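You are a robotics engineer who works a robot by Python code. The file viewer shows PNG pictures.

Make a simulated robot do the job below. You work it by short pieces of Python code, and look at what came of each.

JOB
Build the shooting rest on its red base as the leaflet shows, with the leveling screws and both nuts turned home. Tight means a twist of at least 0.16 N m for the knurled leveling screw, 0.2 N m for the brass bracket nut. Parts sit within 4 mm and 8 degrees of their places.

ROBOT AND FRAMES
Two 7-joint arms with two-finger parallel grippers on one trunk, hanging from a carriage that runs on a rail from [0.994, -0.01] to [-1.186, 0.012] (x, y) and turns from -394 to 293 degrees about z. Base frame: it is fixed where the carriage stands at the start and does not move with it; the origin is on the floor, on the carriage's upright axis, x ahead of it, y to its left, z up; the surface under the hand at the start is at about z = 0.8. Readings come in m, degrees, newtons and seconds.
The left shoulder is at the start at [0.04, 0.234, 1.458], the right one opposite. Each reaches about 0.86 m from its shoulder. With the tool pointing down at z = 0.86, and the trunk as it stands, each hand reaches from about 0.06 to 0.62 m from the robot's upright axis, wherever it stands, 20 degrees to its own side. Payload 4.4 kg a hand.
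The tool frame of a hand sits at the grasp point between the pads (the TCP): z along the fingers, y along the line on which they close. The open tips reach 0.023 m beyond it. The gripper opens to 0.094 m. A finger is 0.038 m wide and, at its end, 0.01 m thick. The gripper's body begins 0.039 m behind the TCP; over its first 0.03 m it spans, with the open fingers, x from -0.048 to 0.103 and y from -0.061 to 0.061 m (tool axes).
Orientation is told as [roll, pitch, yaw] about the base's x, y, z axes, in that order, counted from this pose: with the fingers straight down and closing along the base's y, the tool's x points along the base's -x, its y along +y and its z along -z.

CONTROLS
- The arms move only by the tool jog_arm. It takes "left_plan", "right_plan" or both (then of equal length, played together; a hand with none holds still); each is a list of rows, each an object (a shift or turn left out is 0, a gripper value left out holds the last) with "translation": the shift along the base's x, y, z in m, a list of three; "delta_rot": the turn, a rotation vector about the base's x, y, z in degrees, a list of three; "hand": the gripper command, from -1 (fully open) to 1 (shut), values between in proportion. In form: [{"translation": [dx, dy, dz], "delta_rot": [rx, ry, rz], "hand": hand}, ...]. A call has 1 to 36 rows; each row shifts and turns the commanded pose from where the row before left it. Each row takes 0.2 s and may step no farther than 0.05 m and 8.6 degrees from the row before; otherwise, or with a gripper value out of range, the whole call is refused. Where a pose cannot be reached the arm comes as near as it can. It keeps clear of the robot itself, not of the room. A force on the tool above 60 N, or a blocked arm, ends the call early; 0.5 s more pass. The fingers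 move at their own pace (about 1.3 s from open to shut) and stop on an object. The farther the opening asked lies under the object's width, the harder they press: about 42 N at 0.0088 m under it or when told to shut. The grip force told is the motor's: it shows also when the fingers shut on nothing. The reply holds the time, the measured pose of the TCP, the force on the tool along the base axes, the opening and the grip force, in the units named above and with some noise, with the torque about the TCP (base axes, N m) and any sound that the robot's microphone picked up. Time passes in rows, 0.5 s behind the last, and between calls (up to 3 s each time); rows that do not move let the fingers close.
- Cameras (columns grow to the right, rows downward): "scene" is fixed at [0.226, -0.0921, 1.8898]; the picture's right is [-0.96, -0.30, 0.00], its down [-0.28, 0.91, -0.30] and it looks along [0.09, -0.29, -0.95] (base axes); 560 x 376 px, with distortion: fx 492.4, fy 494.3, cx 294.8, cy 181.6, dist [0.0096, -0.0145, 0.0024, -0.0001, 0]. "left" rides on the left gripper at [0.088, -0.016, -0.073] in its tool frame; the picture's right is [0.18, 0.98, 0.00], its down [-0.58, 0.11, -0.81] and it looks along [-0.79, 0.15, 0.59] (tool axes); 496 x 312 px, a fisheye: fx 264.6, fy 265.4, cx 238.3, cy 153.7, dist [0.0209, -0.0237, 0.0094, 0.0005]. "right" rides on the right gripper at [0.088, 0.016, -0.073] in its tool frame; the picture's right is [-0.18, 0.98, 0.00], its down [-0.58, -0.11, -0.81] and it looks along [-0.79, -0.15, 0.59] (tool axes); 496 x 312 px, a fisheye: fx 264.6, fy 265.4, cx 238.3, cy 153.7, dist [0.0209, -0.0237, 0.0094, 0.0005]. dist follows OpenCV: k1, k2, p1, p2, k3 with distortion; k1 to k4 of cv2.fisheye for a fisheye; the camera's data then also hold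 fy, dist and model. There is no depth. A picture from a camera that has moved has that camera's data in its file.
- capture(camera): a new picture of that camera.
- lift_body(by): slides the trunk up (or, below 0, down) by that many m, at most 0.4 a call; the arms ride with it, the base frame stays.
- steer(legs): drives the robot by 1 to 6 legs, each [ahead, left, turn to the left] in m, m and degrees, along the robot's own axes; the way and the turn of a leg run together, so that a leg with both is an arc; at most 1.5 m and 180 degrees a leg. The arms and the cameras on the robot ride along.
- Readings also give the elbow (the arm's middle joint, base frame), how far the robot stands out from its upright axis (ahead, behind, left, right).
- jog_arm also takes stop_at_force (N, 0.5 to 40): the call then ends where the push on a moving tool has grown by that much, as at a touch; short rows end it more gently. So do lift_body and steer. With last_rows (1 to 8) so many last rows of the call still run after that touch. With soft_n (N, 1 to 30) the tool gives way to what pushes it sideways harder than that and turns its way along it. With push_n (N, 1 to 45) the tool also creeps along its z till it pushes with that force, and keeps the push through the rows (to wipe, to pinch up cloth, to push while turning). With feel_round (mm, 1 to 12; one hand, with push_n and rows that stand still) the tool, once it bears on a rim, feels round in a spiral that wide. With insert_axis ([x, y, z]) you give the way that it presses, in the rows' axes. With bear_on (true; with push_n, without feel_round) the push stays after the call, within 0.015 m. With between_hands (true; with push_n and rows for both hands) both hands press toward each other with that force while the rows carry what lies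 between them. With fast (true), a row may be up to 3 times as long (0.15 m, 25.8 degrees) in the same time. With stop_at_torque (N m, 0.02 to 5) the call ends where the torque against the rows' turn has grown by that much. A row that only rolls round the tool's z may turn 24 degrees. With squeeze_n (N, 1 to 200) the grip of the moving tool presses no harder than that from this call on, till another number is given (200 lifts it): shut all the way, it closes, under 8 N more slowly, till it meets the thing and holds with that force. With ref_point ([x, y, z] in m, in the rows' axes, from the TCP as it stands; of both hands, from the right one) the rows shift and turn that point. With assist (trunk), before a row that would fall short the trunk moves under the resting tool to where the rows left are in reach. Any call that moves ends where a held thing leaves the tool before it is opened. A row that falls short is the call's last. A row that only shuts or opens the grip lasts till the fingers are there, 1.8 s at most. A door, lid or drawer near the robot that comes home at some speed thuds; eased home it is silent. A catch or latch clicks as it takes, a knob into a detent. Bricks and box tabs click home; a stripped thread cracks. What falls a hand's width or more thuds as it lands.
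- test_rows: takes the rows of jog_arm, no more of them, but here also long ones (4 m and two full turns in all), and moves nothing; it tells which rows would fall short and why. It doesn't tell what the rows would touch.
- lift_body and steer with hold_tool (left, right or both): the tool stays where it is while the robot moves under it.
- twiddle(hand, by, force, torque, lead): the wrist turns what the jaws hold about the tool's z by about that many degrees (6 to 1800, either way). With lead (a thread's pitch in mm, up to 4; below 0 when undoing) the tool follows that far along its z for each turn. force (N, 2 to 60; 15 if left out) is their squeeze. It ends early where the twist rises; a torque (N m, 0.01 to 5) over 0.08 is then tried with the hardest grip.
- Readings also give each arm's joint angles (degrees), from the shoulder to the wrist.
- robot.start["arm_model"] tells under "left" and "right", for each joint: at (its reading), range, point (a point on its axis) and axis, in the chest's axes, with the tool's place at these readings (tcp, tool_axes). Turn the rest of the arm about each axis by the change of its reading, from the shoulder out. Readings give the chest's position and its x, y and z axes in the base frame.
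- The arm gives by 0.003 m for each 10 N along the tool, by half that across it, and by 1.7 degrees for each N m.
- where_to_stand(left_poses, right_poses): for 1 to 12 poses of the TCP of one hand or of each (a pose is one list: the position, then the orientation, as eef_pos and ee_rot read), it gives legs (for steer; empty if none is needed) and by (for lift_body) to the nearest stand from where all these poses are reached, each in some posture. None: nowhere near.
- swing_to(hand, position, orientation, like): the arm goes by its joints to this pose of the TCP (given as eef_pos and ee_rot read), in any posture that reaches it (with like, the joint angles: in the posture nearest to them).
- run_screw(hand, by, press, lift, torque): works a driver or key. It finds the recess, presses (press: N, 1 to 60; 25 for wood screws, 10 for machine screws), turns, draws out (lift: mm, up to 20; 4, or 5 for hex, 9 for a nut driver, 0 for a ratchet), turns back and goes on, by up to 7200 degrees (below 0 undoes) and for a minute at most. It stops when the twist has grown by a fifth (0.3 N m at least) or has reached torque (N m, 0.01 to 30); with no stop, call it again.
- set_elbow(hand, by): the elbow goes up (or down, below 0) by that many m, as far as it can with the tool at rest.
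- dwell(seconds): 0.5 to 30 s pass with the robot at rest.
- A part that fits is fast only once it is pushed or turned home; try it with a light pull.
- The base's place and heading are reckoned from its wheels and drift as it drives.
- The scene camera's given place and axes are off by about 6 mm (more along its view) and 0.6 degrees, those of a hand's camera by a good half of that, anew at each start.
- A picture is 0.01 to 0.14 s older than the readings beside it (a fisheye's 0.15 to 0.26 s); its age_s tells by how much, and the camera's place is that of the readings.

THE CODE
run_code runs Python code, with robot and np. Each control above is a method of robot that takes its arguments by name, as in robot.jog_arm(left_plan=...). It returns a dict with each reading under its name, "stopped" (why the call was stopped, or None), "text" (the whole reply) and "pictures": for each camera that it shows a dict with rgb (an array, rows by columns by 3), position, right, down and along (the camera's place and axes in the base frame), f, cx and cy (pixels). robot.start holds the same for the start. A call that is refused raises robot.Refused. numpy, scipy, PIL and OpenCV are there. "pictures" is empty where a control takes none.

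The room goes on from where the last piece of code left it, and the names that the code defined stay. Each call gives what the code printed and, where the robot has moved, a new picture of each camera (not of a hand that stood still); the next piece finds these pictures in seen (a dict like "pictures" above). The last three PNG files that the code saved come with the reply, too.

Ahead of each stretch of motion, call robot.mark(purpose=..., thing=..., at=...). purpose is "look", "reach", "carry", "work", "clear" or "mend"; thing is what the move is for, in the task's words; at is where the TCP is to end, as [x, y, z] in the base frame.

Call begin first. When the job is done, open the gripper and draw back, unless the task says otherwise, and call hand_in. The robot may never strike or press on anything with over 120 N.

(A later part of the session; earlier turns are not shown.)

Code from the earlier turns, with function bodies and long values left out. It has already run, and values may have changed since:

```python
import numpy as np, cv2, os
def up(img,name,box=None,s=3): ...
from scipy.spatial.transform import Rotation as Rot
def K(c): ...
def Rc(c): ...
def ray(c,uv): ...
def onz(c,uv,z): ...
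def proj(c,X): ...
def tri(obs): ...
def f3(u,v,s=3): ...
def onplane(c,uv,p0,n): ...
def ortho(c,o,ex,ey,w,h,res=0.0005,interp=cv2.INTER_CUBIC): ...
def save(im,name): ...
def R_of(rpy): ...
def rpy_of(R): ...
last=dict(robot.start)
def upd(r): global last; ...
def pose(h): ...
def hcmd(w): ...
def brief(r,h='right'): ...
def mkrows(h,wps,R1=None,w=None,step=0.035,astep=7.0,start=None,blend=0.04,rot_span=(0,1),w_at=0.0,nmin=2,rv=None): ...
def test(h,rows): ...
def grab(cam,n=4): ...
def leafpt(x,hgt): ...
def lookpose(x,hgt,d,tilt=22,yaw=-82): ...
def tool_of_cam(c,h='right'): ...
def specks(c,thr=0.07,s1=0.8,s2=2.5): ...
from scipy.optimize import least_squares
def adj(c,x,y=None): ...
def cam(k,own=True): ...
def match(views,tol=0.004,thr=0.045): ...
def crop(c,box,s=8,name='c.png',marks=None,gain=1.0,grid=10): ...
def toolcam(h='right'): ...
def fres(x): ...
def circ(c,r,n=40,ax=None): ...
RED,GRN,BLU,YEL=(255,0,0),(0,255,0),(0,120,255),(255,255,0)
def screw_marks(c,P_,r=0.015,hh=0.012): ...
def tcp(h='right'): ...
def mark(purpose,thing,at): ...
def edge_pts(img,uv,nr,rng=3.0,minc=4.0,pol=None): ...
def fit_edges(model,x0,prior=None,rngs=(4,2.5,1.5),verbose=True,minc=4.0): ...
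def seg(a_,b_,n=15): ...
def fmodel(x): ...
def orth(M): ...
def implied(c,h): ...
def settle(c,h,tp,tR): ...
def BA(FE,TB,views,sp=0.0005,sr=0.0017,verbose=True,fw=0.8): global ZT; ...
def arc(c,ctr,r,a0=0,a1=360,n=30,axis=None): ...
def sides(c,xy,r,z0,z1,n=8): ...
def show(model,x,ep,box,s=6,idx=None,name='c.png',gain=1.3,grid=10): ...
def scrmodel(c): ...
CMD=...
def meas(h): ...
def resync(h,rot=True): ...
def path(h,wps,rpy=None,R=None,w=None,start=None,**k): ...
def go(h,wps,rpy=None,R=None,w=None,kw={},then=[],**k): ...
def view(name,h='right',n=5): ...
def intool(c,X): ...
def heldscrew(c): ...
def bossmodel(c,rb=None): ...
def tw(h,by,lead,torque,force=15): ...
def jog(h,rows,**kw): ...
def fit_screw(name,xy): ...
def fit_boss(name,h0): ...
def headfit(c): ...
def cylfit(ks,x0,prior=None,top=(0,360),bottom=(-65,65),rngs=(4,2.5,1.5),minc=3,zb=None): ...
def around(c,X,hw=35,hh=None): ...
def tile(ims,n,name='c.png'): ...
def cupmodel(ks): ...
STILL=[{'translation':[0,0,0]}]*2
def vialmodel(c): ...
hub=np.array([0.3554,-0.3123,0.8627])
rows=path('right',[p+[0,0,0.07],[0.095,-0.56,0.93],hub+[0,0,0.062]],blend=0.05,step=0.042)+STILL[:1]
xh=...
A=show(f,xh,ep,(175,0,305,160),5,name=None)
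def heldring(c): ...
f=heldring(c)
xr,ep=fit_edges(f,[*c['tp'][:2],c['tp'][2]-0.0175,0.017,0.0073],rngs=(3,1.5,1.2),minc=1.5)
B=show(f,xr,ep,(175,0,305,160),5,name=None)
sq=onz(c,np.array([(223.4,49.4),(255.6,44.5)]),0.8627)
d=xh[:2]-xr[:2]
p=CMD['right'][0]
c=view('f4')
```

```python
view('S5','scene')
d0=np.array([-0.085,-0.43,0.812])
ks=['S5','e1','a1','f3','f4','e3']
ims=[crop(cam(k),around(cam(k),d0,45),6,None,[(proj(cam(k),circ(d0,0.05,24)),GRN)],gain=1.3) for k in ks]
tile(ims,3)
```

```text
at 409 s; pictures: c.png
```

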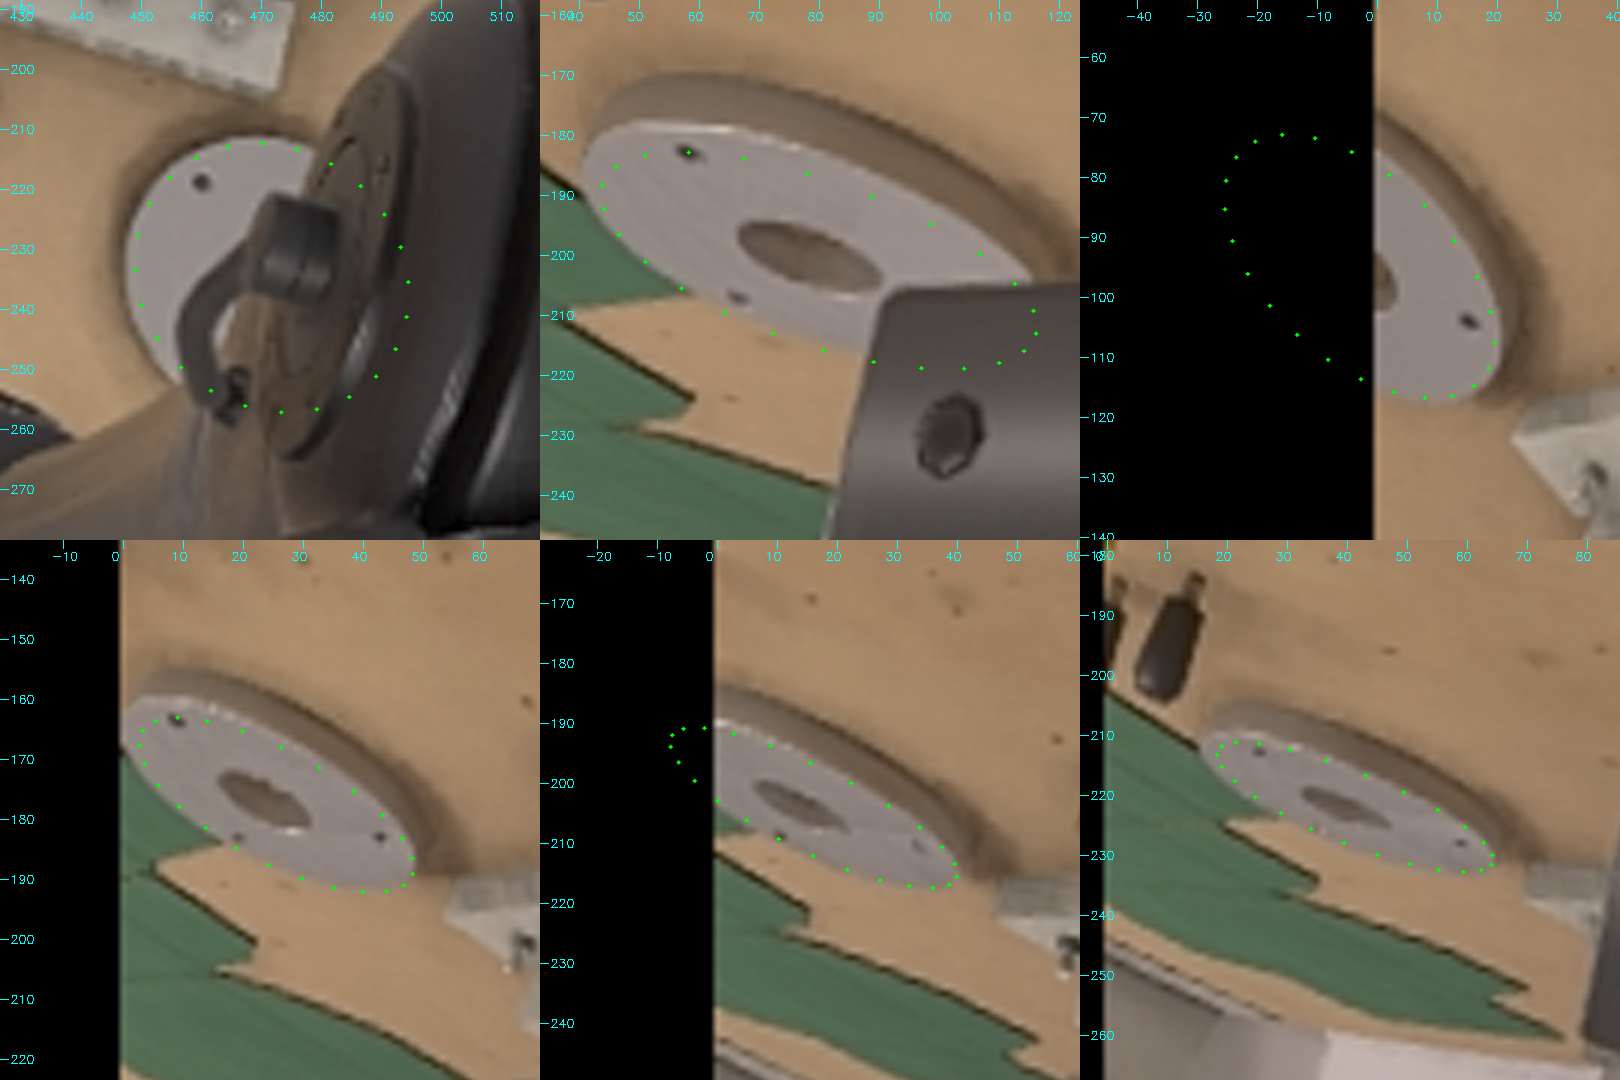

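```python
H1,e=tri([(cam('S5'),(460,218.8)),(cam('a1'),(15.5,104)),(cam('f3'),(42.8,183)),(cam('e3'),(59,228))]); print(H1,e)
H2,e=tri([(cam('S1'),f3(1395,759)),(cam('e1'),(58.3,183)),(cam('f3'),(9,163.5)),(cam('e3'),(25.3,212.7))]); print(H2,e)
H3=onz(cam('e1'),np.array((66.5,207)),(H1[2]+H2[2])/2); print(H3,onz(cam('f3'),np.array((19.2,183)),(H1[2]+H2[2])/2))
dc=(H1+H2+H3)/3; print('centre',dc,[ (np.linalg.norm((h-dc)[:2]).round(4),np.degrees(np.arctan2(*(h-dc)[[1,0]])).round(1)) for h in (H1,H2,H3)])
c=cam('e1')
def f(x):
    X,Y,zt,ro,ri,z0=x; img=c['rgb']
    return [(img,c,*arc(c,[X,Y,zt],ri,0,360,24)),(img,c,*arc(c,[X,Y,zt],ro,-40,60,14)),(img,c,*arc(c,[X,Y,z0],ro,-40,60,14)),(img,c,*arc(c,[X,Y,zt],ro,90,180,14))]
xd,ep=fit_edges(f,[*dc,0.054,0.017,0.8],prior=lambda x:[(x[5]-0.8)/0.0003],rngs=(3,2,1.5),minc=1.5); show(f,xd,ep,around(c,dc,50,35),12)
```

```text
[-0.0539 -0.4557  0.8114] [array([0.1, 0.7]), array([-0.4, -0.3]), array([0.6, 0.8]), array([ 0.5, -0.2])]
[-0.078  -0.3851  0.8108] [array([-0.2,  0.4]), array([-0.5,  1.1]), array([0.4, 0.6]), array([ 0.2, -0.9])]
[-0.1225 -0.4379  0.8111] [-0.1258 -0.4389  0.8111]
centre [-0.0848 -0.4262  0.8111] [(np.float64(0.0427), np.float64(-43.6)), (np.float64(0.0417), np.float64(80.7)), (np.float64(0.0394), np.float64(-162.8))]
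fit [-0.0824 -0.4252  0.811   0.0536  0.0165  0.8   ] sd [0.69 0.55 0.33 0.32 0.16 0.3 ] n [24, 14, 14, 14] med px 0.10495056456630142
at 409 s; pictures: c.png
```

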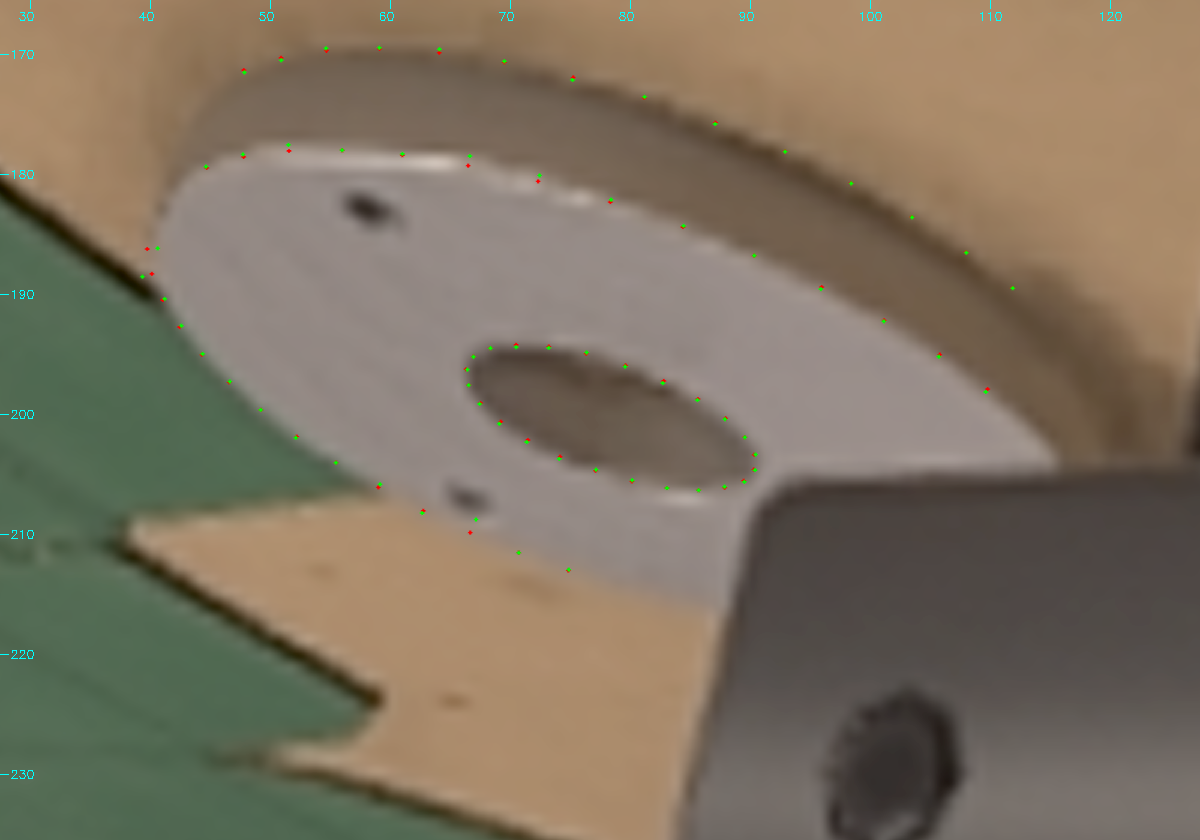

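```python
AM=robot.start['arm_model']
def fk(h,q,chest=None,full=False):
    m=AM[h]; R=np.eye(3); t=np.zeros(3); pts=[]
    for i in range(7):
        ax=np.array(m['axis'][i],float); ax/=np.linalg.norm(ax); pt=np.array(m['point'][i],float)
        pts.append(R@pt+t)
        Ri=Rot.from_rotvec(ax*np.radians(q[i]-m['at'][i])).as_matrix()
        t=t+R@(pt-Ri@pt); R=R@Ri
    p=R@np.array(m['tcp'])+t; Rt=R@np.array(m['tool_axes']).T
    cp=np.array(last['chest position']) if chest is None else chest[0]; cR=np.array(last['chest axes']).T if chest is None else chest[1]
    if full: return cp+cR@p,cR@Rt,[cp+cR@x for x in pts]
    return cp+cR@p,cR@Rt
print(fk('right',last['right_joint angles'])[0],CMD['right'][0])
def ik(h,p,R,q0,chest=None):
    rg=np.array(AM[h]['range']); q0=np.clip(np.array(q0,float),rg[:,0]+1,rg[:,1]-1); mid=rg.mean(1); half=(rg[:,1]-rg[:,0])/2
    def res(q):
        pp,RR=fk(h,q,chest); return np.r_[(pp-p)*1000,Rot.from_matrix(RR@R.T).as_rotvec()*200,(q-q0)*0.003,0.5*((q-mid)/half)**5]
    s=least_squares(res,q0,bounds=(rg[:,0],rg[:,1])); return s.x,np.linalg.norm(s.fun[:6])
dc=np.array([-0.0835,-0.4257,0.811])
CORN=np.array([-0.019,0,0.023])
def discpose(center,yaw,side,depth=0.006,rad=0.0355):
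    R=R_of([0,45,yaw]); return np.array(center)-[0,0,depth]+side*rad*R[:,1]-R@CORN,R
q=last['right_joint angles']
for yaw in (-130,-150,-170,-190):
    p,R=discpose(dc,yaw,-1); q1,e1=ik('right',p,R,q)
    p2,R2=discpose([hub[0],hub[1],0.869],yaw+5.5,-1); q2,e2=ik('right',p2,R2,q1)
    print(yaw,p,q1.round(0),round(e1,1),'|',q2.round(0),round(e2,1))
    pc=CMD['right'][0]
    rows=path('right',[pc+[0,0,0.07],p+[0,0,0.11],p+[0,0,0.04]],R=R,step=0.045,rot_span=(0.1,0.9))
    rows+=[{'translation':[0,0,-0.04]},{'translation':[0,0,0.1]}]+[{'translation':[float(v) for v in (p2-p-[0,0,0.06])],'delta_rot':[0,0,5.5]},{'translation':[0,0,-0.04]}]
    test('right',rows)
```

```text
[ 0.357  -0.3102  0.8719] [ 0.3571 -0.3101  0.8708]
-130 [-0.1125 -0.405   0.8347] [-41.  -2.  60.  68.  75. -87.  35.] 0.0 | [-15.   3.  22.  93.  55. -74.  92.] 0.0
20 rows: every row is in reach
-150 [-0.1037 -0.3964  0.8347] [-40.  -8.  64.  71.  81. -80.  45.] 0.0 | [-19.  -2.  21.  98.  49. -59. 107.] 0.0
20 rows: every row is in reach
-170 [-0.0924 -0.3912  0.8347] [-43. -13.  60.  75.  93. -66.  56.] 0.0 | [-20.  -7.  19. 100.  36. -46. 127.] 0.0
22 rows: every row is in reach
-190 [-0.0801 -0.3902  0.8347] [-48. -15.  50.  80. 106. -46.  64.] 0.0 | [-18. -15.  21. 101.  15. -37. 148.] 0.0
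25 rows: every row is in reach
at 409 s; pictures: scene
```

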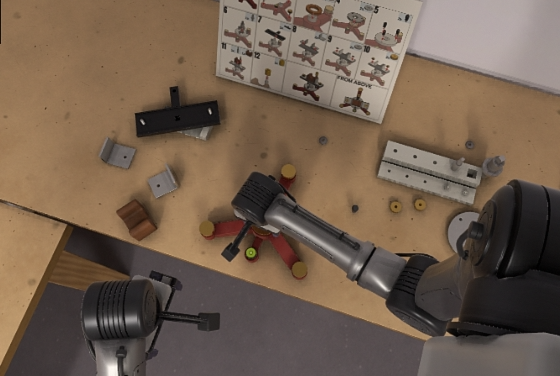

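```python
mark('clear','orange ring',CMD['right'][0])
r=jog('right',[{'hand':hcmd(0.07)}])
pd_,Rd=discpose(dc,-160,-1); pc=CMD['right'][0]
mark('reach','grey disc',pd_)
rows=path('right',[pc+[0,0,0.075],pd_+[0,0,0.11],pd_+[0,0,0.032]],R=Rd,w=0.052,w_at=0.2,step=0.042,rot_span=(0.1,0.88),blend=0.05)+STILL[:1]
r=jog('right',rows); c=view('g1')
crop(c,(100,0,400,210),5,'c.png',[(proj(c,circ(dc,0.017)),GRN),(proj(c,circ(dc,0.0545,60)),GRN),(proj(c,np.array([H1,H2,H3])),RED)],gain=1.2,grid=20)
```

```text
t 409.6 stop: None | right pos [0.3584, -0.3099, 0.8708] rot [-0.2, 0.1, -96.1] F [-0.2, 0.7, -0.7] M [0.0, 0.01, -0.04] w 0.0709 g 0.1 q [-3.6, -2.4, 15.0, 90.7, -1.4, -86.8, 81.0]
   >> right joints allow a turn about the tool's z of: [40.0, -320.0]
   meas [ 0.359  -0.3102  0.87  ] [ -0.19   0.04 -96.1 ] meas-cmd mm [ 1.9 -0.1 -0.8] chest z 1.4602
t 413.6 stop: None | right pos [-0.0988, -0.3937, 0.8669] rot [0.0, 44.7, -160.1] F [-0.4, 0.6, 1.7] M [-0.01, -0.01, 0.01] w 0.0525 g 0.0 q [-50.5, -9.5, 52.5, 81.5, 94.8, -67.3, 55.8]
   >> right joints allow a turn about the tool's z of: [140.0, -220.0]
   meas [-0.0981 -0.3942  0.8672] [   0.01   44.76 -160.09] meas-cmd mm [ 0.2 -0.9  0.5] chest z 1.4607
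at 414 s; pictures: scene, right, c.png
```

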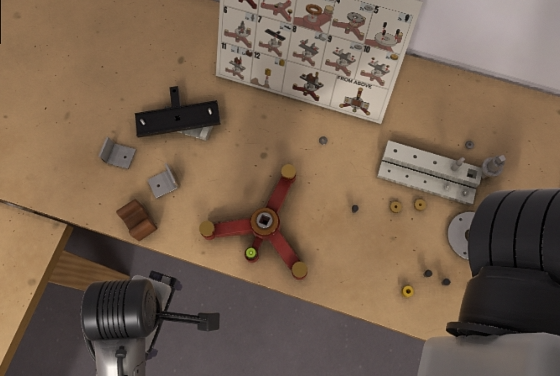

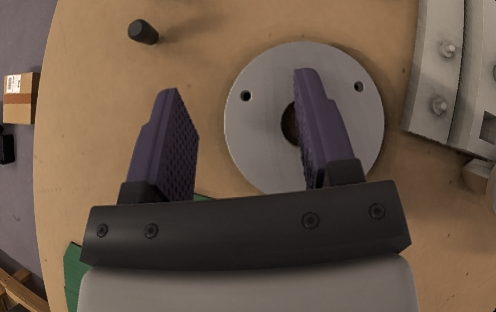

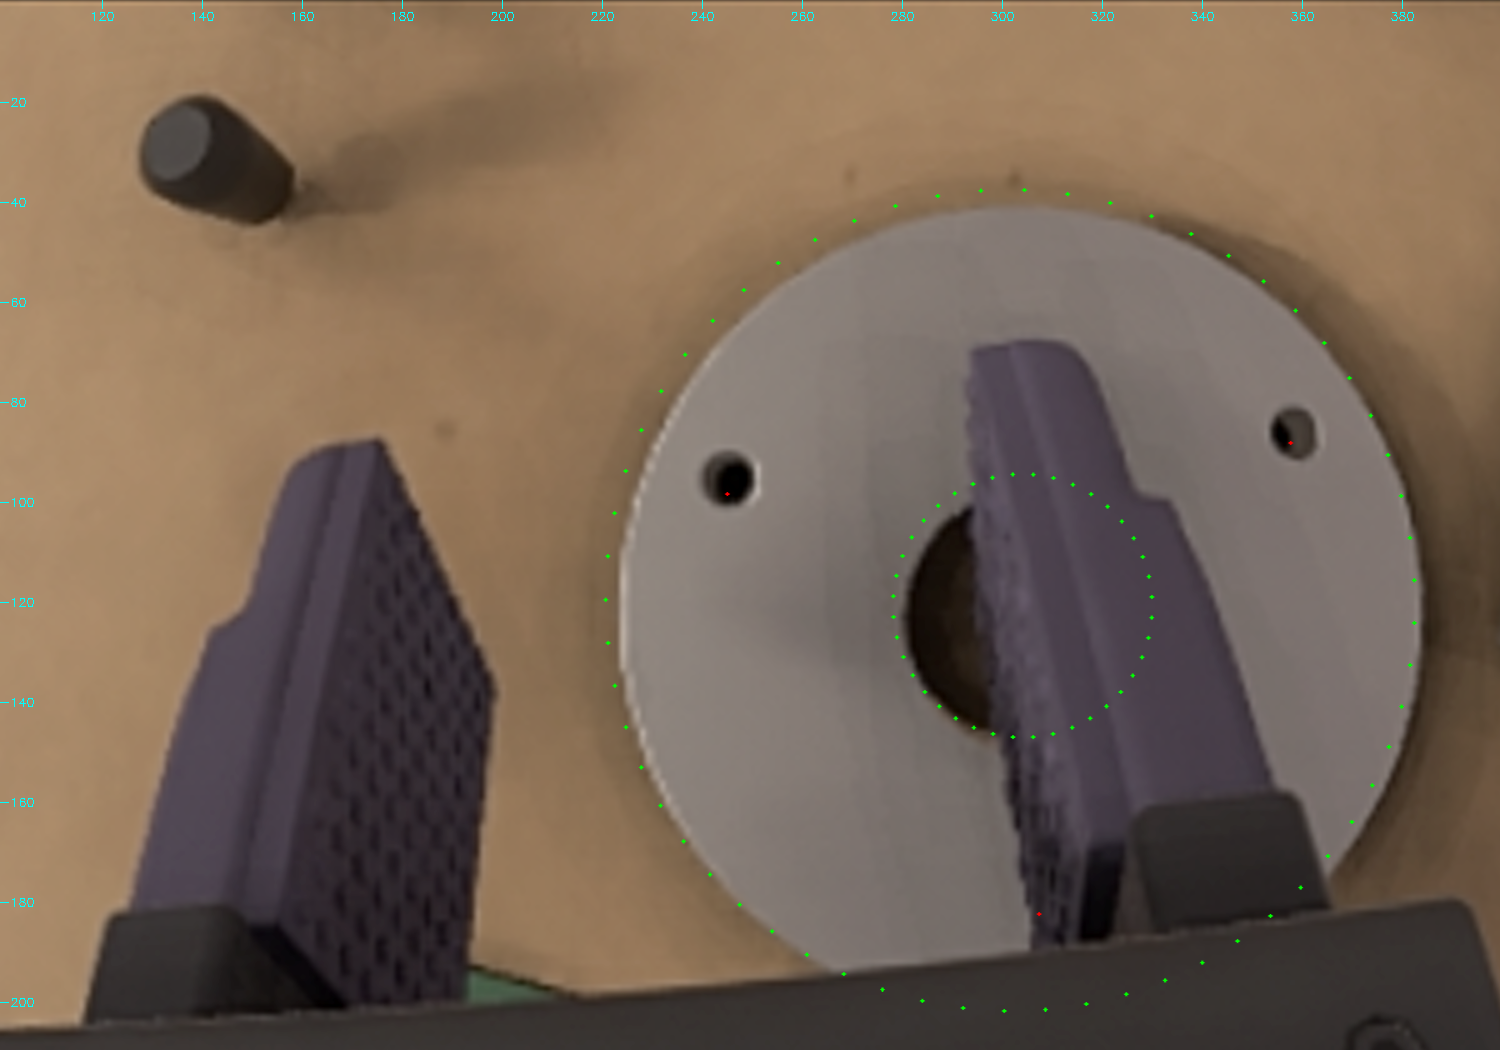

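```python
def warc(ctr,r,a0,a1,n):
    t=np.radians(np.linspace(a0,a1,n,endpoint=(a1-a0<360))); return np.array(ctr)+r*np.c_[np.cos(t),np.sin(t),0*t],np.c_[-np.sin(t),np.cos(t),0*t]
def discmodel(c,yaw,holes=(0,1),outer=((-75,120),(125,200)),bore=(-50,50)):
    # angles counted from the direction of the outer finger (tool -y)
    a0=yaw-90
    def f(x):
        X,Y,zt,ro,ri,ph,rp,rh=x; img=c['rgb']; out=[]
        for o_ in outer: out.append((img,c,*warc([X,Y,zt],ro,a0-o_[1],a0-o_[0],24)))
        if bore: out.append((img,c,*warc([X,Y,zt],ri,a0-bore[1],a0-bore[0],12)))
        for j in holes:
            t=ph-j*2*np.pi/3; out.append((img,c,*warc([X+rp*np.cos(t),Y+rp*np.sin(t),zt],rh,0,360,12)))
        return out
    return f
f=discmodel(c,-160,outer=((-50,120),(125,215)))
xd,ep=fit_edges(f,[dc[0]-0.0003,dc[1]-0.0013,0.811,0.0535,0.0165,np.radians(76),0.0425,0.0035],prior=lambda x:[(x[2]-0.811)/0.0003],rngs=(3,2,1.2),minc=2); print(np.degrees(xd[5])); show(f,xd,ep,(210,30,400,205),7)
```

```text
fit [-0.0849 -0.4274  0.811   0.0542  0.0168  1.3684  0.0434  0.0034] sd [0.06 0.06 0.3  0.1  0.11 1.81 0.11 0.05] n [24, 24, 12, 12, 12] med px 0.1006108899951378
78.40528681217369
at 414 s; pictures: c.png
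```

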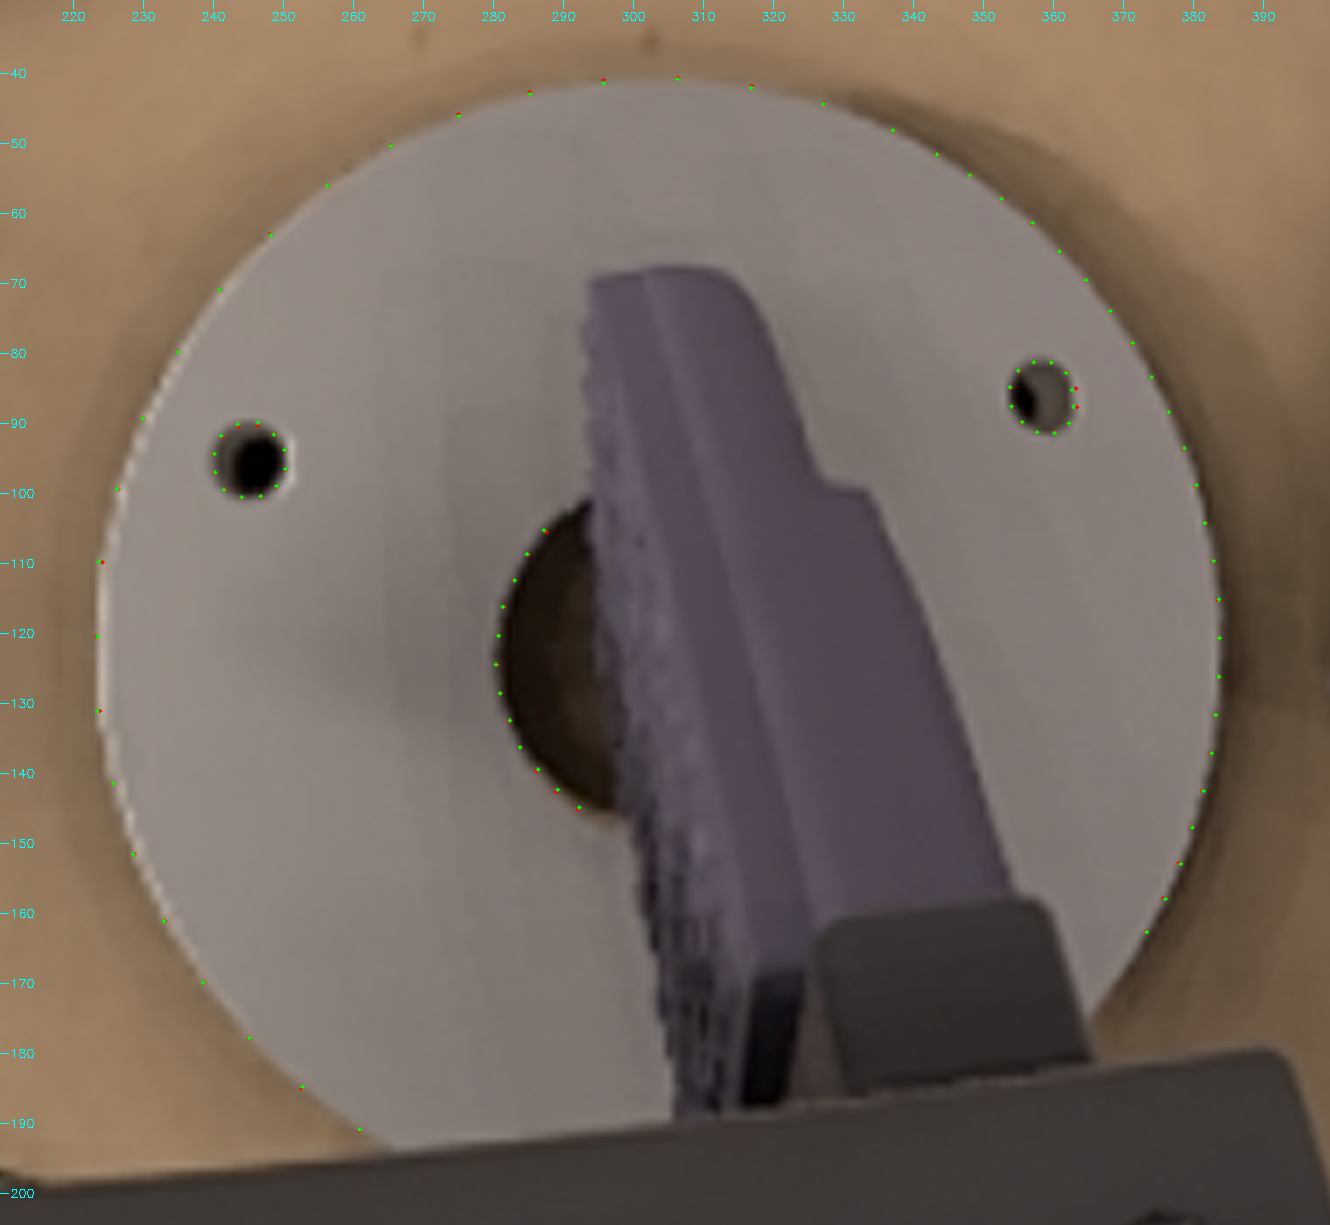

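```python
dc=xd[:3].copy(); pd_,Rd=discpose(dc,-160,-1,depth=0.0065,rad=0.0348); print(pd_)
r=go('right',pd_+[0,0,0.012],step=0.012)
r=go('right',pd_,step=0.004,kw=dict(stop_at_force=4))
if not r['stopped']:
    r=jog('right',[{'hand':1.0}]+STILL,squeeze_n=40)
c=view('g2'); crop(c,(140,0,420,210),5,'c.png',gain=1.2,grid=20)
```

```text
[-0.0995 -0.3957  0.8342]
t 414.5 stop: None | right pos [-0.0997, -0.3966, 0.8475] rot [-0.1, 45.0, -160.1] F [-0.4, 0.0, -0.3] M [-0.01, 0.01, -0.03] w 0.0525 g 0.2 q [-48.1, -7.9, 52.5, 76.0, 95.2, -67.1, 52.7]
   >> right joints allow a turn about the tool's z of: [120.0, -220.0]
   meas [-0.0995 -0.3968  0.8473] [  -0.02   44.91 -160.08] meas-cmd mm [ 0.  -1.1  1.1] chest z 1.4604
t 416.0 stop: None | right pos [-0.0997, -0.3966, 0.8334] rot [-0.1, 44.8, -160.1] F [-0.1, -1.1, -0.6] M [0.02, 0.02, 0.01] w 0.0525 g 0.2 q [-46.7, -7.0, 52.5, 72.6, 95.4, -66.9, 50.8]
   >> right joints allow a turn about the tool's z of: [120.0, -220.0]
   meas [-0.0991 -0.3977  0.8332] [   0.     44.8  -160.02] meas-cmd mm [ 0.3 -2.  -1. ] chest z 1.4603
t 417.4 stop: None | right pos [-0.0999, -0.3964, 0.8332] rot [-0.1, 44.8, -160.1] F [0.1, 0.5, 1.2] M [-0.08, 0.12, -0.01] w 0.0369 g 42.1 q [-46.7, -7.0, 52.5, 72.6, 95.4, -66.9, 50.7]
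   >> right joints allow a turn about the tool's z of: [120.0, -220.0]
   meas [-0.0993 -0.3975  0.833 ] [   0.     44.8  -160.02] meas-cmd mm [ 0.1 -1.8 -1.2] chest z 1.4604
at 417 s; pictures: scene, right, c.png
```

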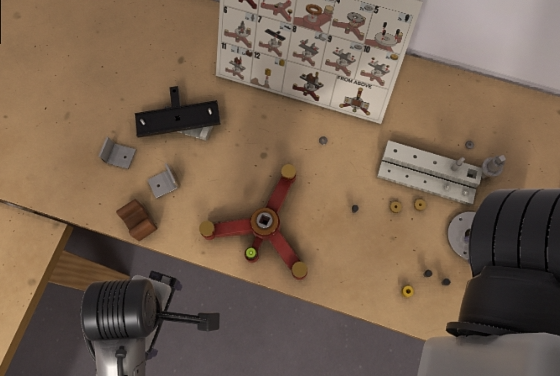

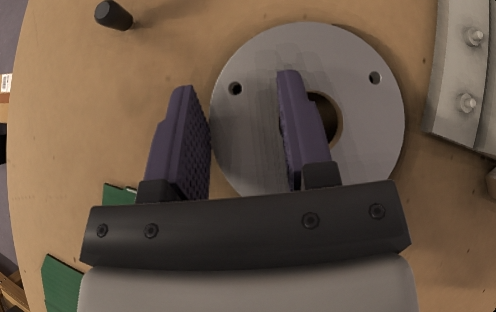

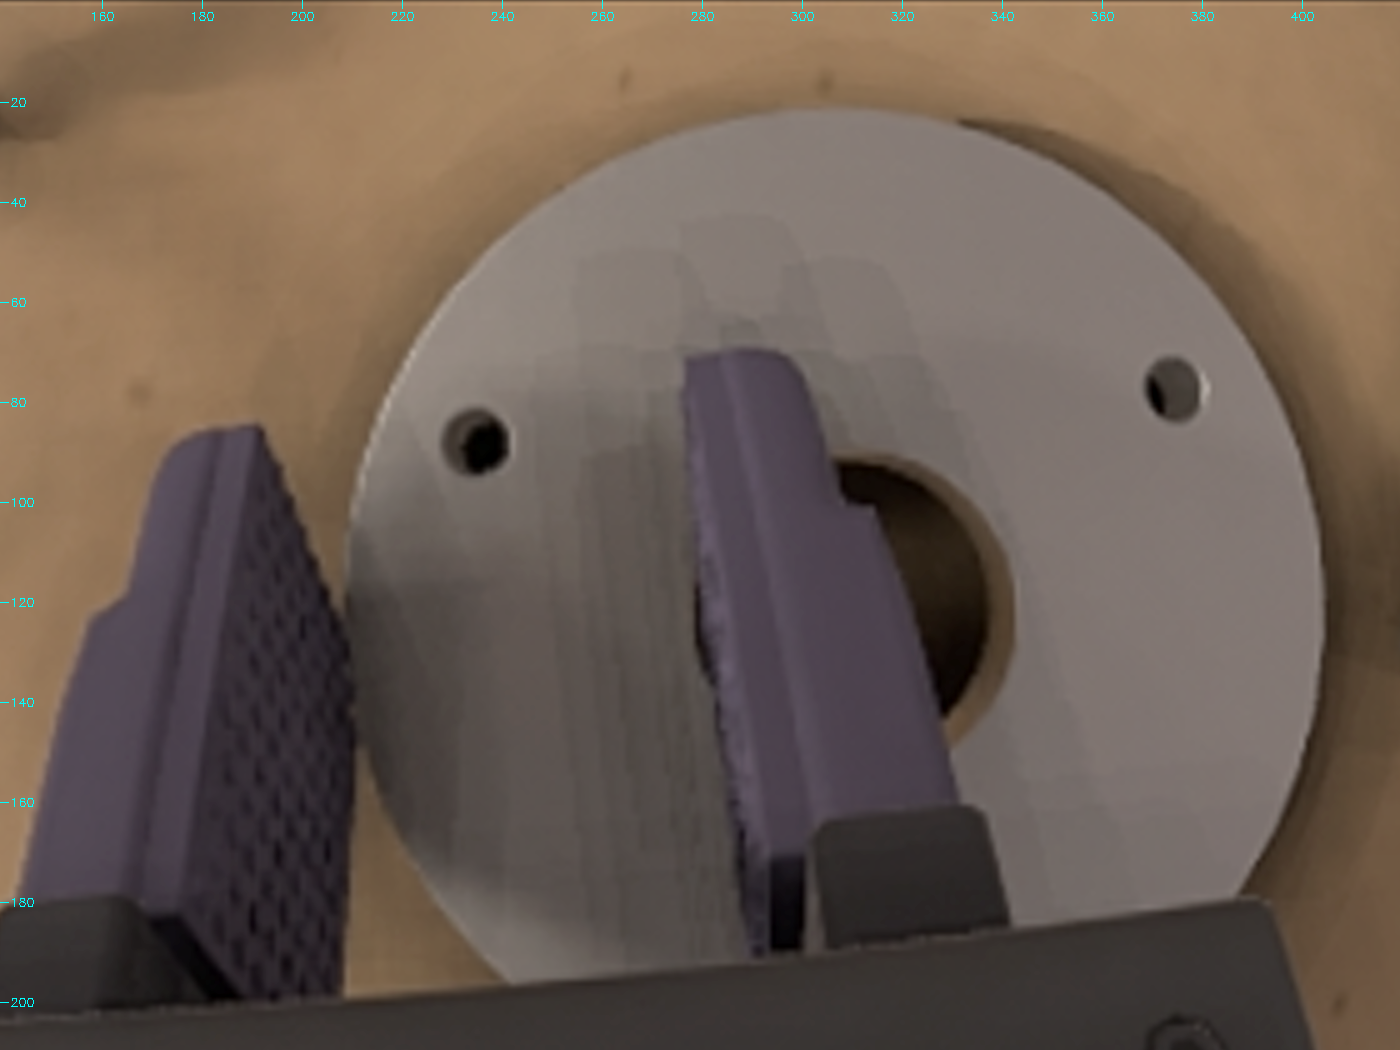

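```python
mark('carry','grey disc',hub+[0,0.03,0.025])
r=jog('right',[{'translation':[0,0,0.003]},{'translation':[0,0,0.004]},{'translation':[0,0,0.004]}]+STILL+STILL[:1])
c=view('g3')
def tdisc(c,yaw):
    a0=yaw-90
    def f(x):
        X,Y,zt,ph,tx,ty=x; img=c['rgb']; out=[]; Rt=Rot.from_rotvec([tx,ty,0]).as_matrix(); o_=np.array([X,Y,zt])
        def add(P_,T_): out.append((img,c,P_@Rt.T+o_,T_@Rt.T))
        add(*warc([0,0,0],0.0542,a0-120,a0-15,24)); add(*warc([0,0,0],0.0542,a0-215,a0-125,24)); add(*warc([0,0,0],0.0168,a0-225,a0-120,12))
        for j in (0,1):
            t=ph-j*2*np.pi/3; add(*warc([0.0434*np.cos(t),0.0434*np.sin(t),0],0.0034,0,360,12))
        return out
    return f
for k,z in (('g2',0.811),('g3',0.821)):
    cc=cam(k); f=tdisc(cc,-160); xq,ep=fit_edges(f,[dc[0],dc[1],z,xd[5],0,0],rngs=(4,2,1.2),minc=2); print(k,intool(cc,xq[:3]),np.degrees(xq[3:]))
show(f,xq,ep,(190,10,420,205),6)
```

```text
t 418.7 stop: None | right pos [-0.0996, -0.396, 0.845] rot [-0.3, 44.8, -160.3] F [0.7, -0.7, -2.1] M [0.08, 0.04, -0.01] w 0.0369 g 41.9 q [-48.0, -7.7, 52.4, 75.7, 95.2, -67.0, 52.8]
   >> right joints allow a turn about the tool's z of: [120.0, -220.0]
   meas [-0.0993 -0.3971  0.8448] [  -0.22   44.81 -160.22] meas-cmd mm [ 0.2 -1.4 -0.4] chest z 1.4603
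fit [-0.0842 -0.4275  0.8128  1.3721  0.0133  0.0259] sd [0.08 0.08 0.17 2.   4.95 5.11] n [24, 24, 12, 12, 12] med px 0.19270363945821137
g2 [-0.0126  0.0351  0.0176] [78.6151  0.7611  1.4833]
fit [-0.0843 -0.4275  0.8238  1.3742  0.0208  0.0261] sd [0.09 0.08 0.19 2.26 5.23 5.6 ] n [24, 24, 12, 12, 12] med px 0.1835219767877782
g3 [-0.0126  0.0351  0.0175] [78.7335  1.1917  1.4964]
at 419 s; pictures: scene, right, c.png
```

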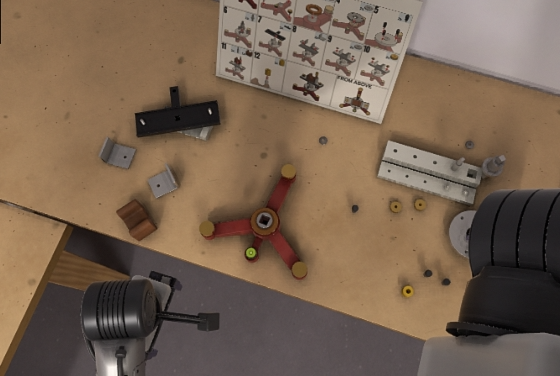

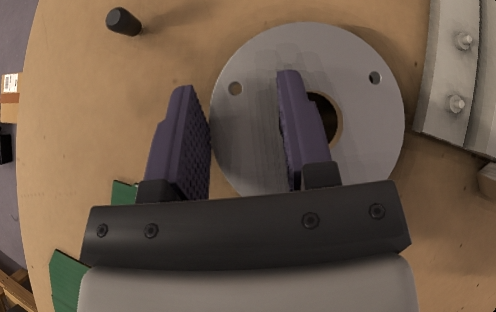

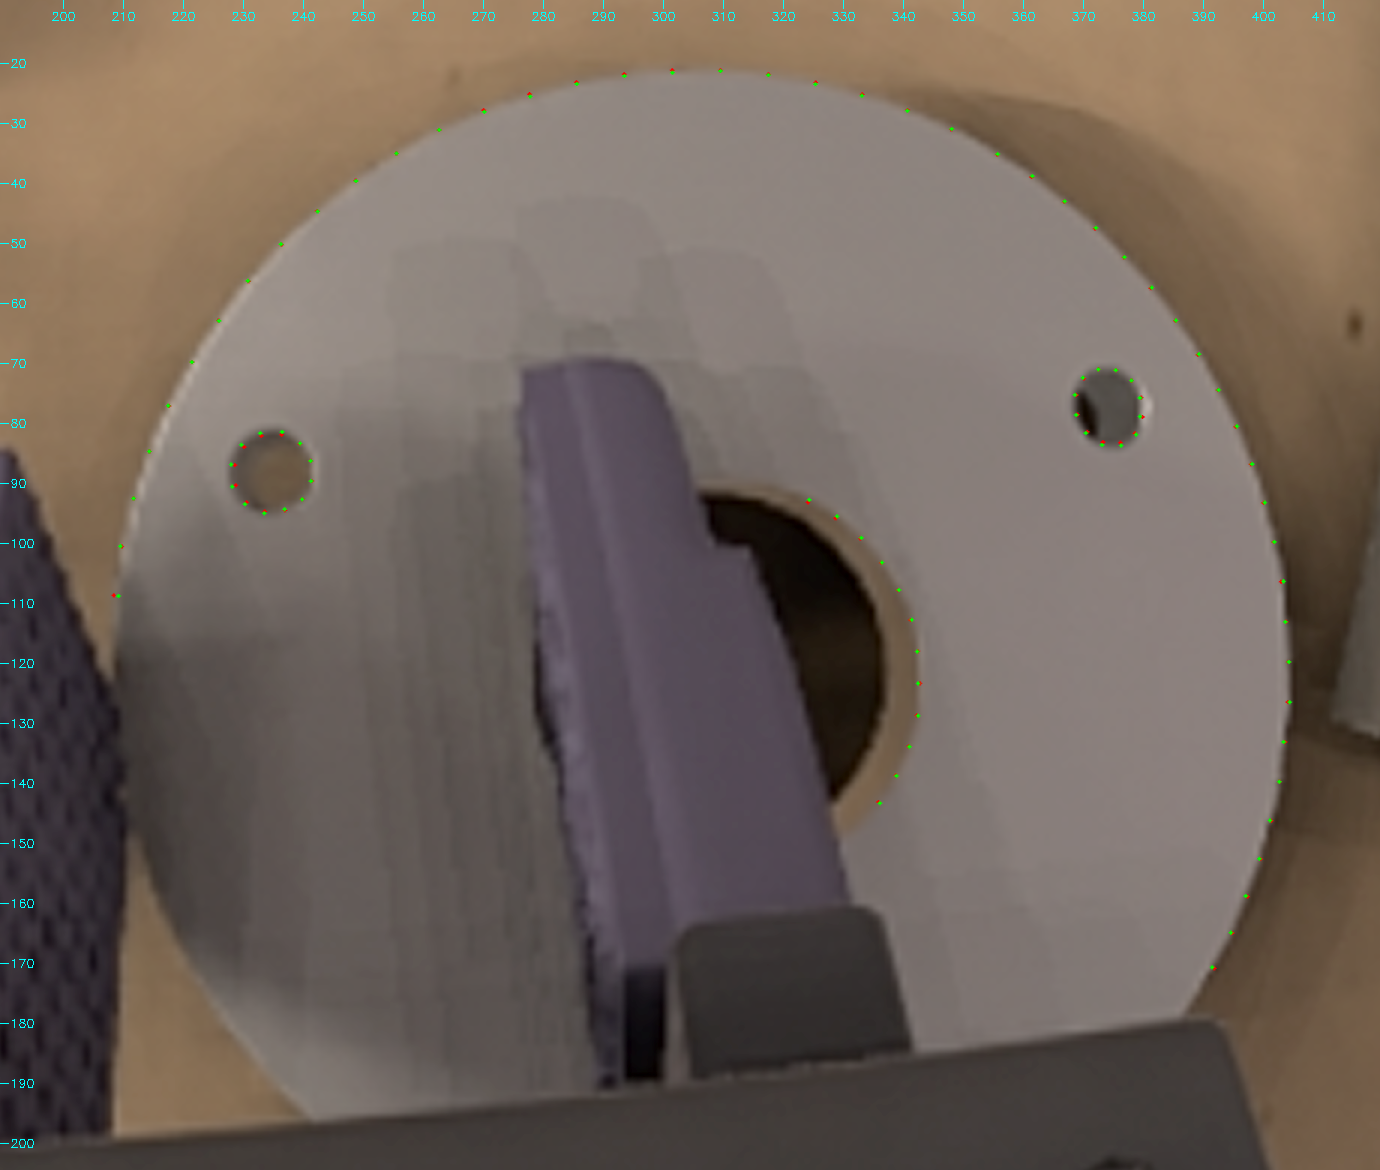

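```python
DT=np.array([-0.0126,0.0351,0.0176]); Rh=R_of([0,45,-154.8]); hubc=np.array([0.357,-0.3113,0.8627])
ph=hubc+[0,0,0.011+0.012]-Rh@DT; p=CMD['right'][0]; print(ph)
rows=path('right',[[p[0],p[1]+0.005,0.93],ph+[0,0,0.022],ph],R=Rh,step=0.032,blend=0.035,rot_span=(0.15,0.9))+STILL
r=jog('right',rows); c=view('g4')
f=tdisc(c,-154.8); xq,ep=fit_edges(f,[*(c['tp']+c['tR']@DT),np.radians(84),0,0],rngs=(4,2,1.2),minc=2); print(intool(c,xq[:3]),np.degrees(xq[3:]))
crop(c,(260,70,370,170),10,'c.png',[(proj(c,circ(hubc,0.0165)),GRN)],gain=1.8)
```

```text
[ 0.3389 -0.281   0.9071]
t 423.4 stop: None | right pos [0.3385, -0.2826, 0.9034] rot [-0.5, 45.0, -155.6] F [-0.7, 0.2, -2.9] M [0.08, 0.04, 0.0] w 0.0369 g 42.2 q [-18.2, -8.6, 24.7, 101.6, 41.1, -57.2, 113.8]
   >> right joints allow a turn about the tool's z of: [10.0, -360.0]
   meas [ 0.3391 -0.2819  0.9034] [  -0.47   44.99 -155.55] meas-cmd mm [ 0.2 -0.9 -3.7] chest z 1.4606
fit [ 0.3567 -0.3114  0.8856  1.4565  0.025   0.0244] sd [0.08 0.07 0.17 1.79 4.57 4.89] n [24, 24, 12, 12, 12] med px 0.11459728065279937
[-0.0126  0.0351  0.0174] [83.4525  1.4304  1.3976]
at 423 s; pictures: scene, right, c.png
```

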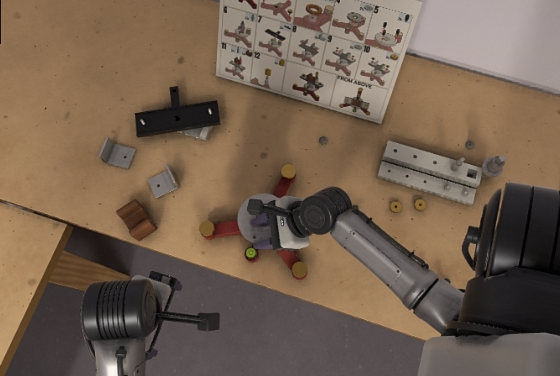

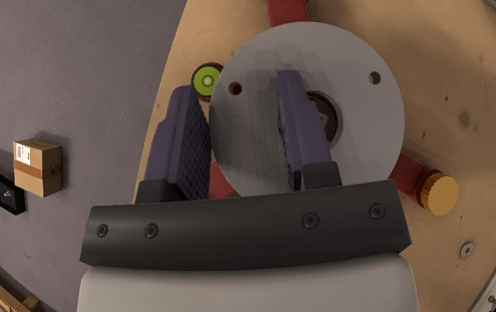

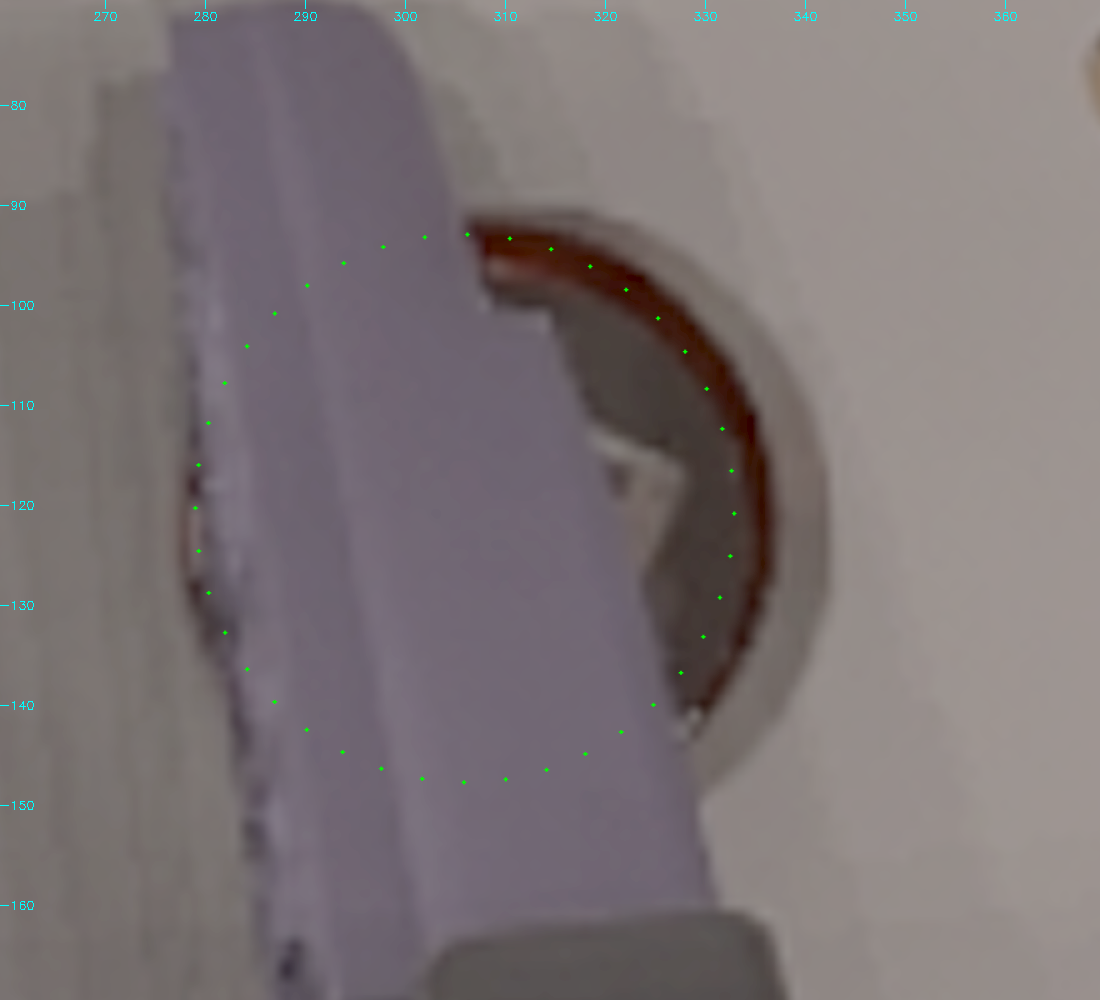

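```python
a0=-154.8-90
def f(x): return [(c['rgb'],c,*warc([x[0],x[1],0.8660],0.0165,a0-215,a0-105,24),None)]
xs,ep=fit_edges(f,[hubc[0]-0.0015,hubc[1]-0.0013],rngs=(1.5,1.2),minc=1); A=show(f,xs,ep,(290,80,360,160),10,name=None,gain=1.8)
def f(x): return [(c['rgb'],c,*warc([x[0],x[1],0.8856-x[2]],0.0168,a0-215,a0-105,24),None)]
xb,ep=fit_edges(f,[xq[0],xq[1],0.011],rngs=(1.5,1.2),minc=1,prior=lambda x:[(x[2]-0.0115)/0.0005]); B=show(f,xb,ep,(290,80,360,160),10,name=None,gain=1.8); tile([A,B],2)
print('spigot-bore',xs-xb[:2],'spigot-top centre',xs-xq[:2])
print('square corner',onz(c,np.array((328.3,116.0)),0.866)[:2]-0.0134*np.array([np.cos(np.radians(-51.2)),np.sin(np.radians(-51.2))]))
print(last['right_elbow'],last['text'])
```

```text
fit [ 0.3547 -0.3133] sd [0.12 0.12] n [24] med px 0.4330469080698245
fit [ 0.3566 -0.311   0.0114] sd [0.08 0.13 0.49] n [24] med px 0.05714247666995319
spigot-bore [-0.0019 -0.0022] spigot-top centre [-0.0019 -0.0019]
square corner [ 0.3554 -0.3122]
[-0.0489, -0.1896, 1.0954] time_s: 423.4
left_eef_pos: [0.4429, -0.0697, 1.0784]
left_ee_rot: [0.0, 0.0, 0.1]
left_contact_force: [-0.3, -0.3, 0.9]
left_mean force: [0.0, 0.26, 0.02]
left_moment: [0.01, -0.02, 0.02]
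left_gripper_width: 0.094
left_finger_force: 0.0
left_joint angles: [43.7, 2.7, -66.8, 87.1, 41.4, -101.8, 69.1]
left_elbow: [0.3074, 0.2247, 1.1975]
right_eef_pos: [0.3385, -0.2826, 0.9034]
right_ee_rot: [-0.5, 45.0, -155.6]
right_contact_force: [-0.7, 0.2, -2.9]
right_mean force: [-0.22, 0.2, -2.82]
right_moment: [0.08, 0.04, 0.0]
right_gripper_width: 0.0369
right_finger_force: 42.2
right_joint angles: [-18.2, -8.6, 24.7, 101.6, 41.1, -57.2, 113.8]
right_elbow: [-0.0489, -0.1896, 1.0954]
right joints allow a turn about the tool's z of: [10.0, -360.0]
trunk travel left (down, up): [-0.676, 0.094]
robot x, y, heading: [-0.0014, -0.0016, 0.1]
stands out: [0.493, 0.121, 0.304, 0.394]
chest position: [0.0001, 0.0005, 1.4606]
chest axes: [[1.0, 0.0, -0.0001], [0.0, 1.0, 0.0001], [0.0001, -0.0001, 1.0]]
at 423 s; pictures: c.png
```

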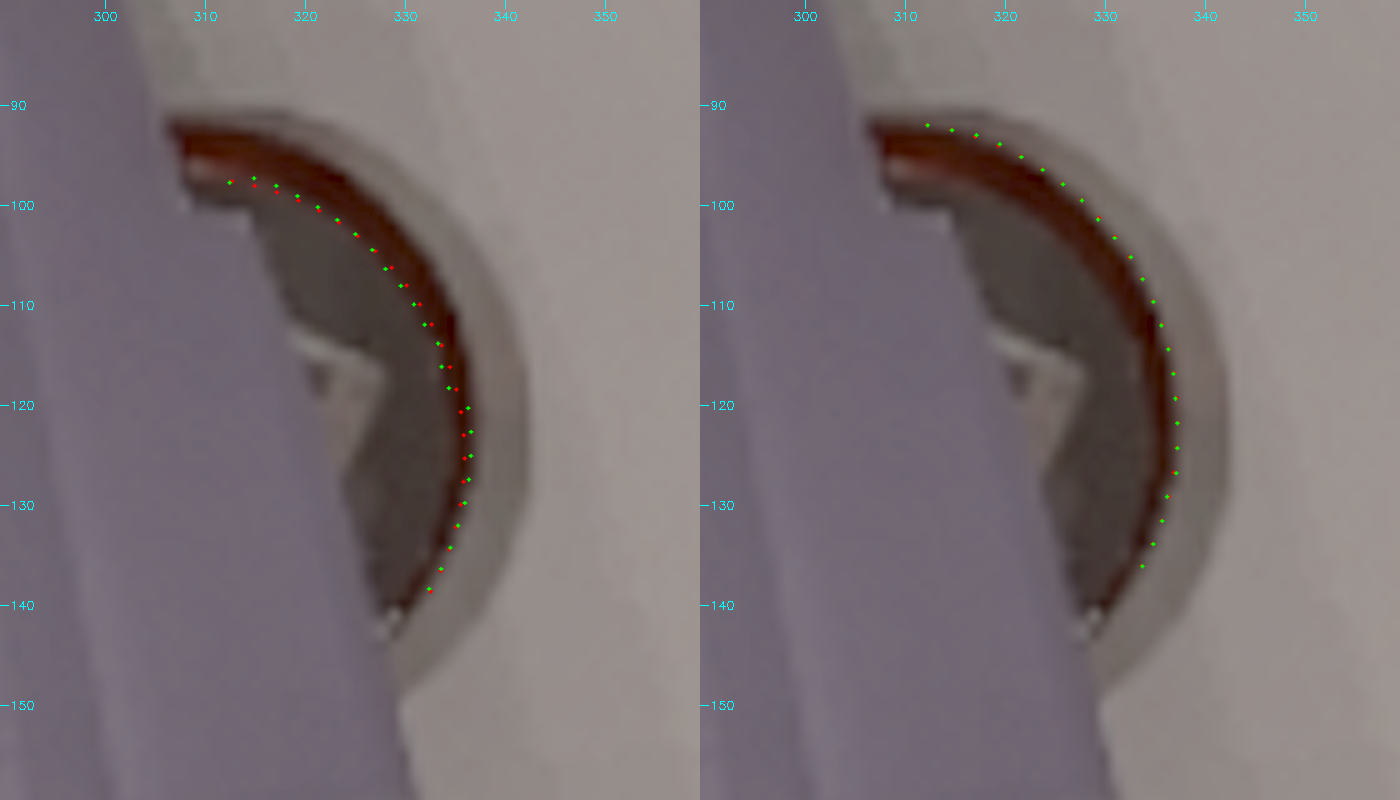

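```python
rows=[{'translation':[-0.0013,-0.001,-0.001],'delta_rot':[0,0,0.3]},{'translation':[0,0,-0.002]}]+[{'translation':[0,0,-0.0025]}]*7
r=jog('right',rows,stop_at_force=4)
c=view('g5'); f=tdisc(c,-154.8); xq,ep=fit_edges(f,[*(c['tp']+c['tR']@DT),np.radians(84),0,0],rngs=(4,2,1.2),minc=2); print(intool(c,xq[:3]),np.degrees(xq[3:]))
crop(c,(260,70,370,170),10,'c.png',gain=1.8)
```

```text
t 425.3 stop: stopped in row 7 (right hand): the force on the tool changed by as much as was asked; the commanded pose now lies on the row's line, as far along as the tool got | right pos [0.3372, -0.2806, 0.8975] rot [-0.1, 44.8, -154.6] F [-0.2, 0.3, -2.8] M [0.03, 0.01, -0.02] w 0.0369 g 42.4 q [-18.2, -8.4, 24.6, 100.3, 41.6, -56.4, 112.5]
   >> right joints allow a turn about the tool's z of: [10.0, -360.0]
   meas [ 0.3374 -0.2815  0.8969] [  -0.08   44.85 -154.62] meas-cmd mm [-0.2  0.5  0. ] chest z 1.4605
fit [ 0.3557 -0.3123  0.8756  1.4677  0.0162  0.0267] sd [0.08 0.07 0.16 1.76 4.55 4.73] n [24, 24, 12, 12, 12] med px 0.10363678072716727
[-0.0126  0.0351  0.0174] [84.091   0.9277  1.5281]
at 425 s; pictures: scene, right, c.png
```

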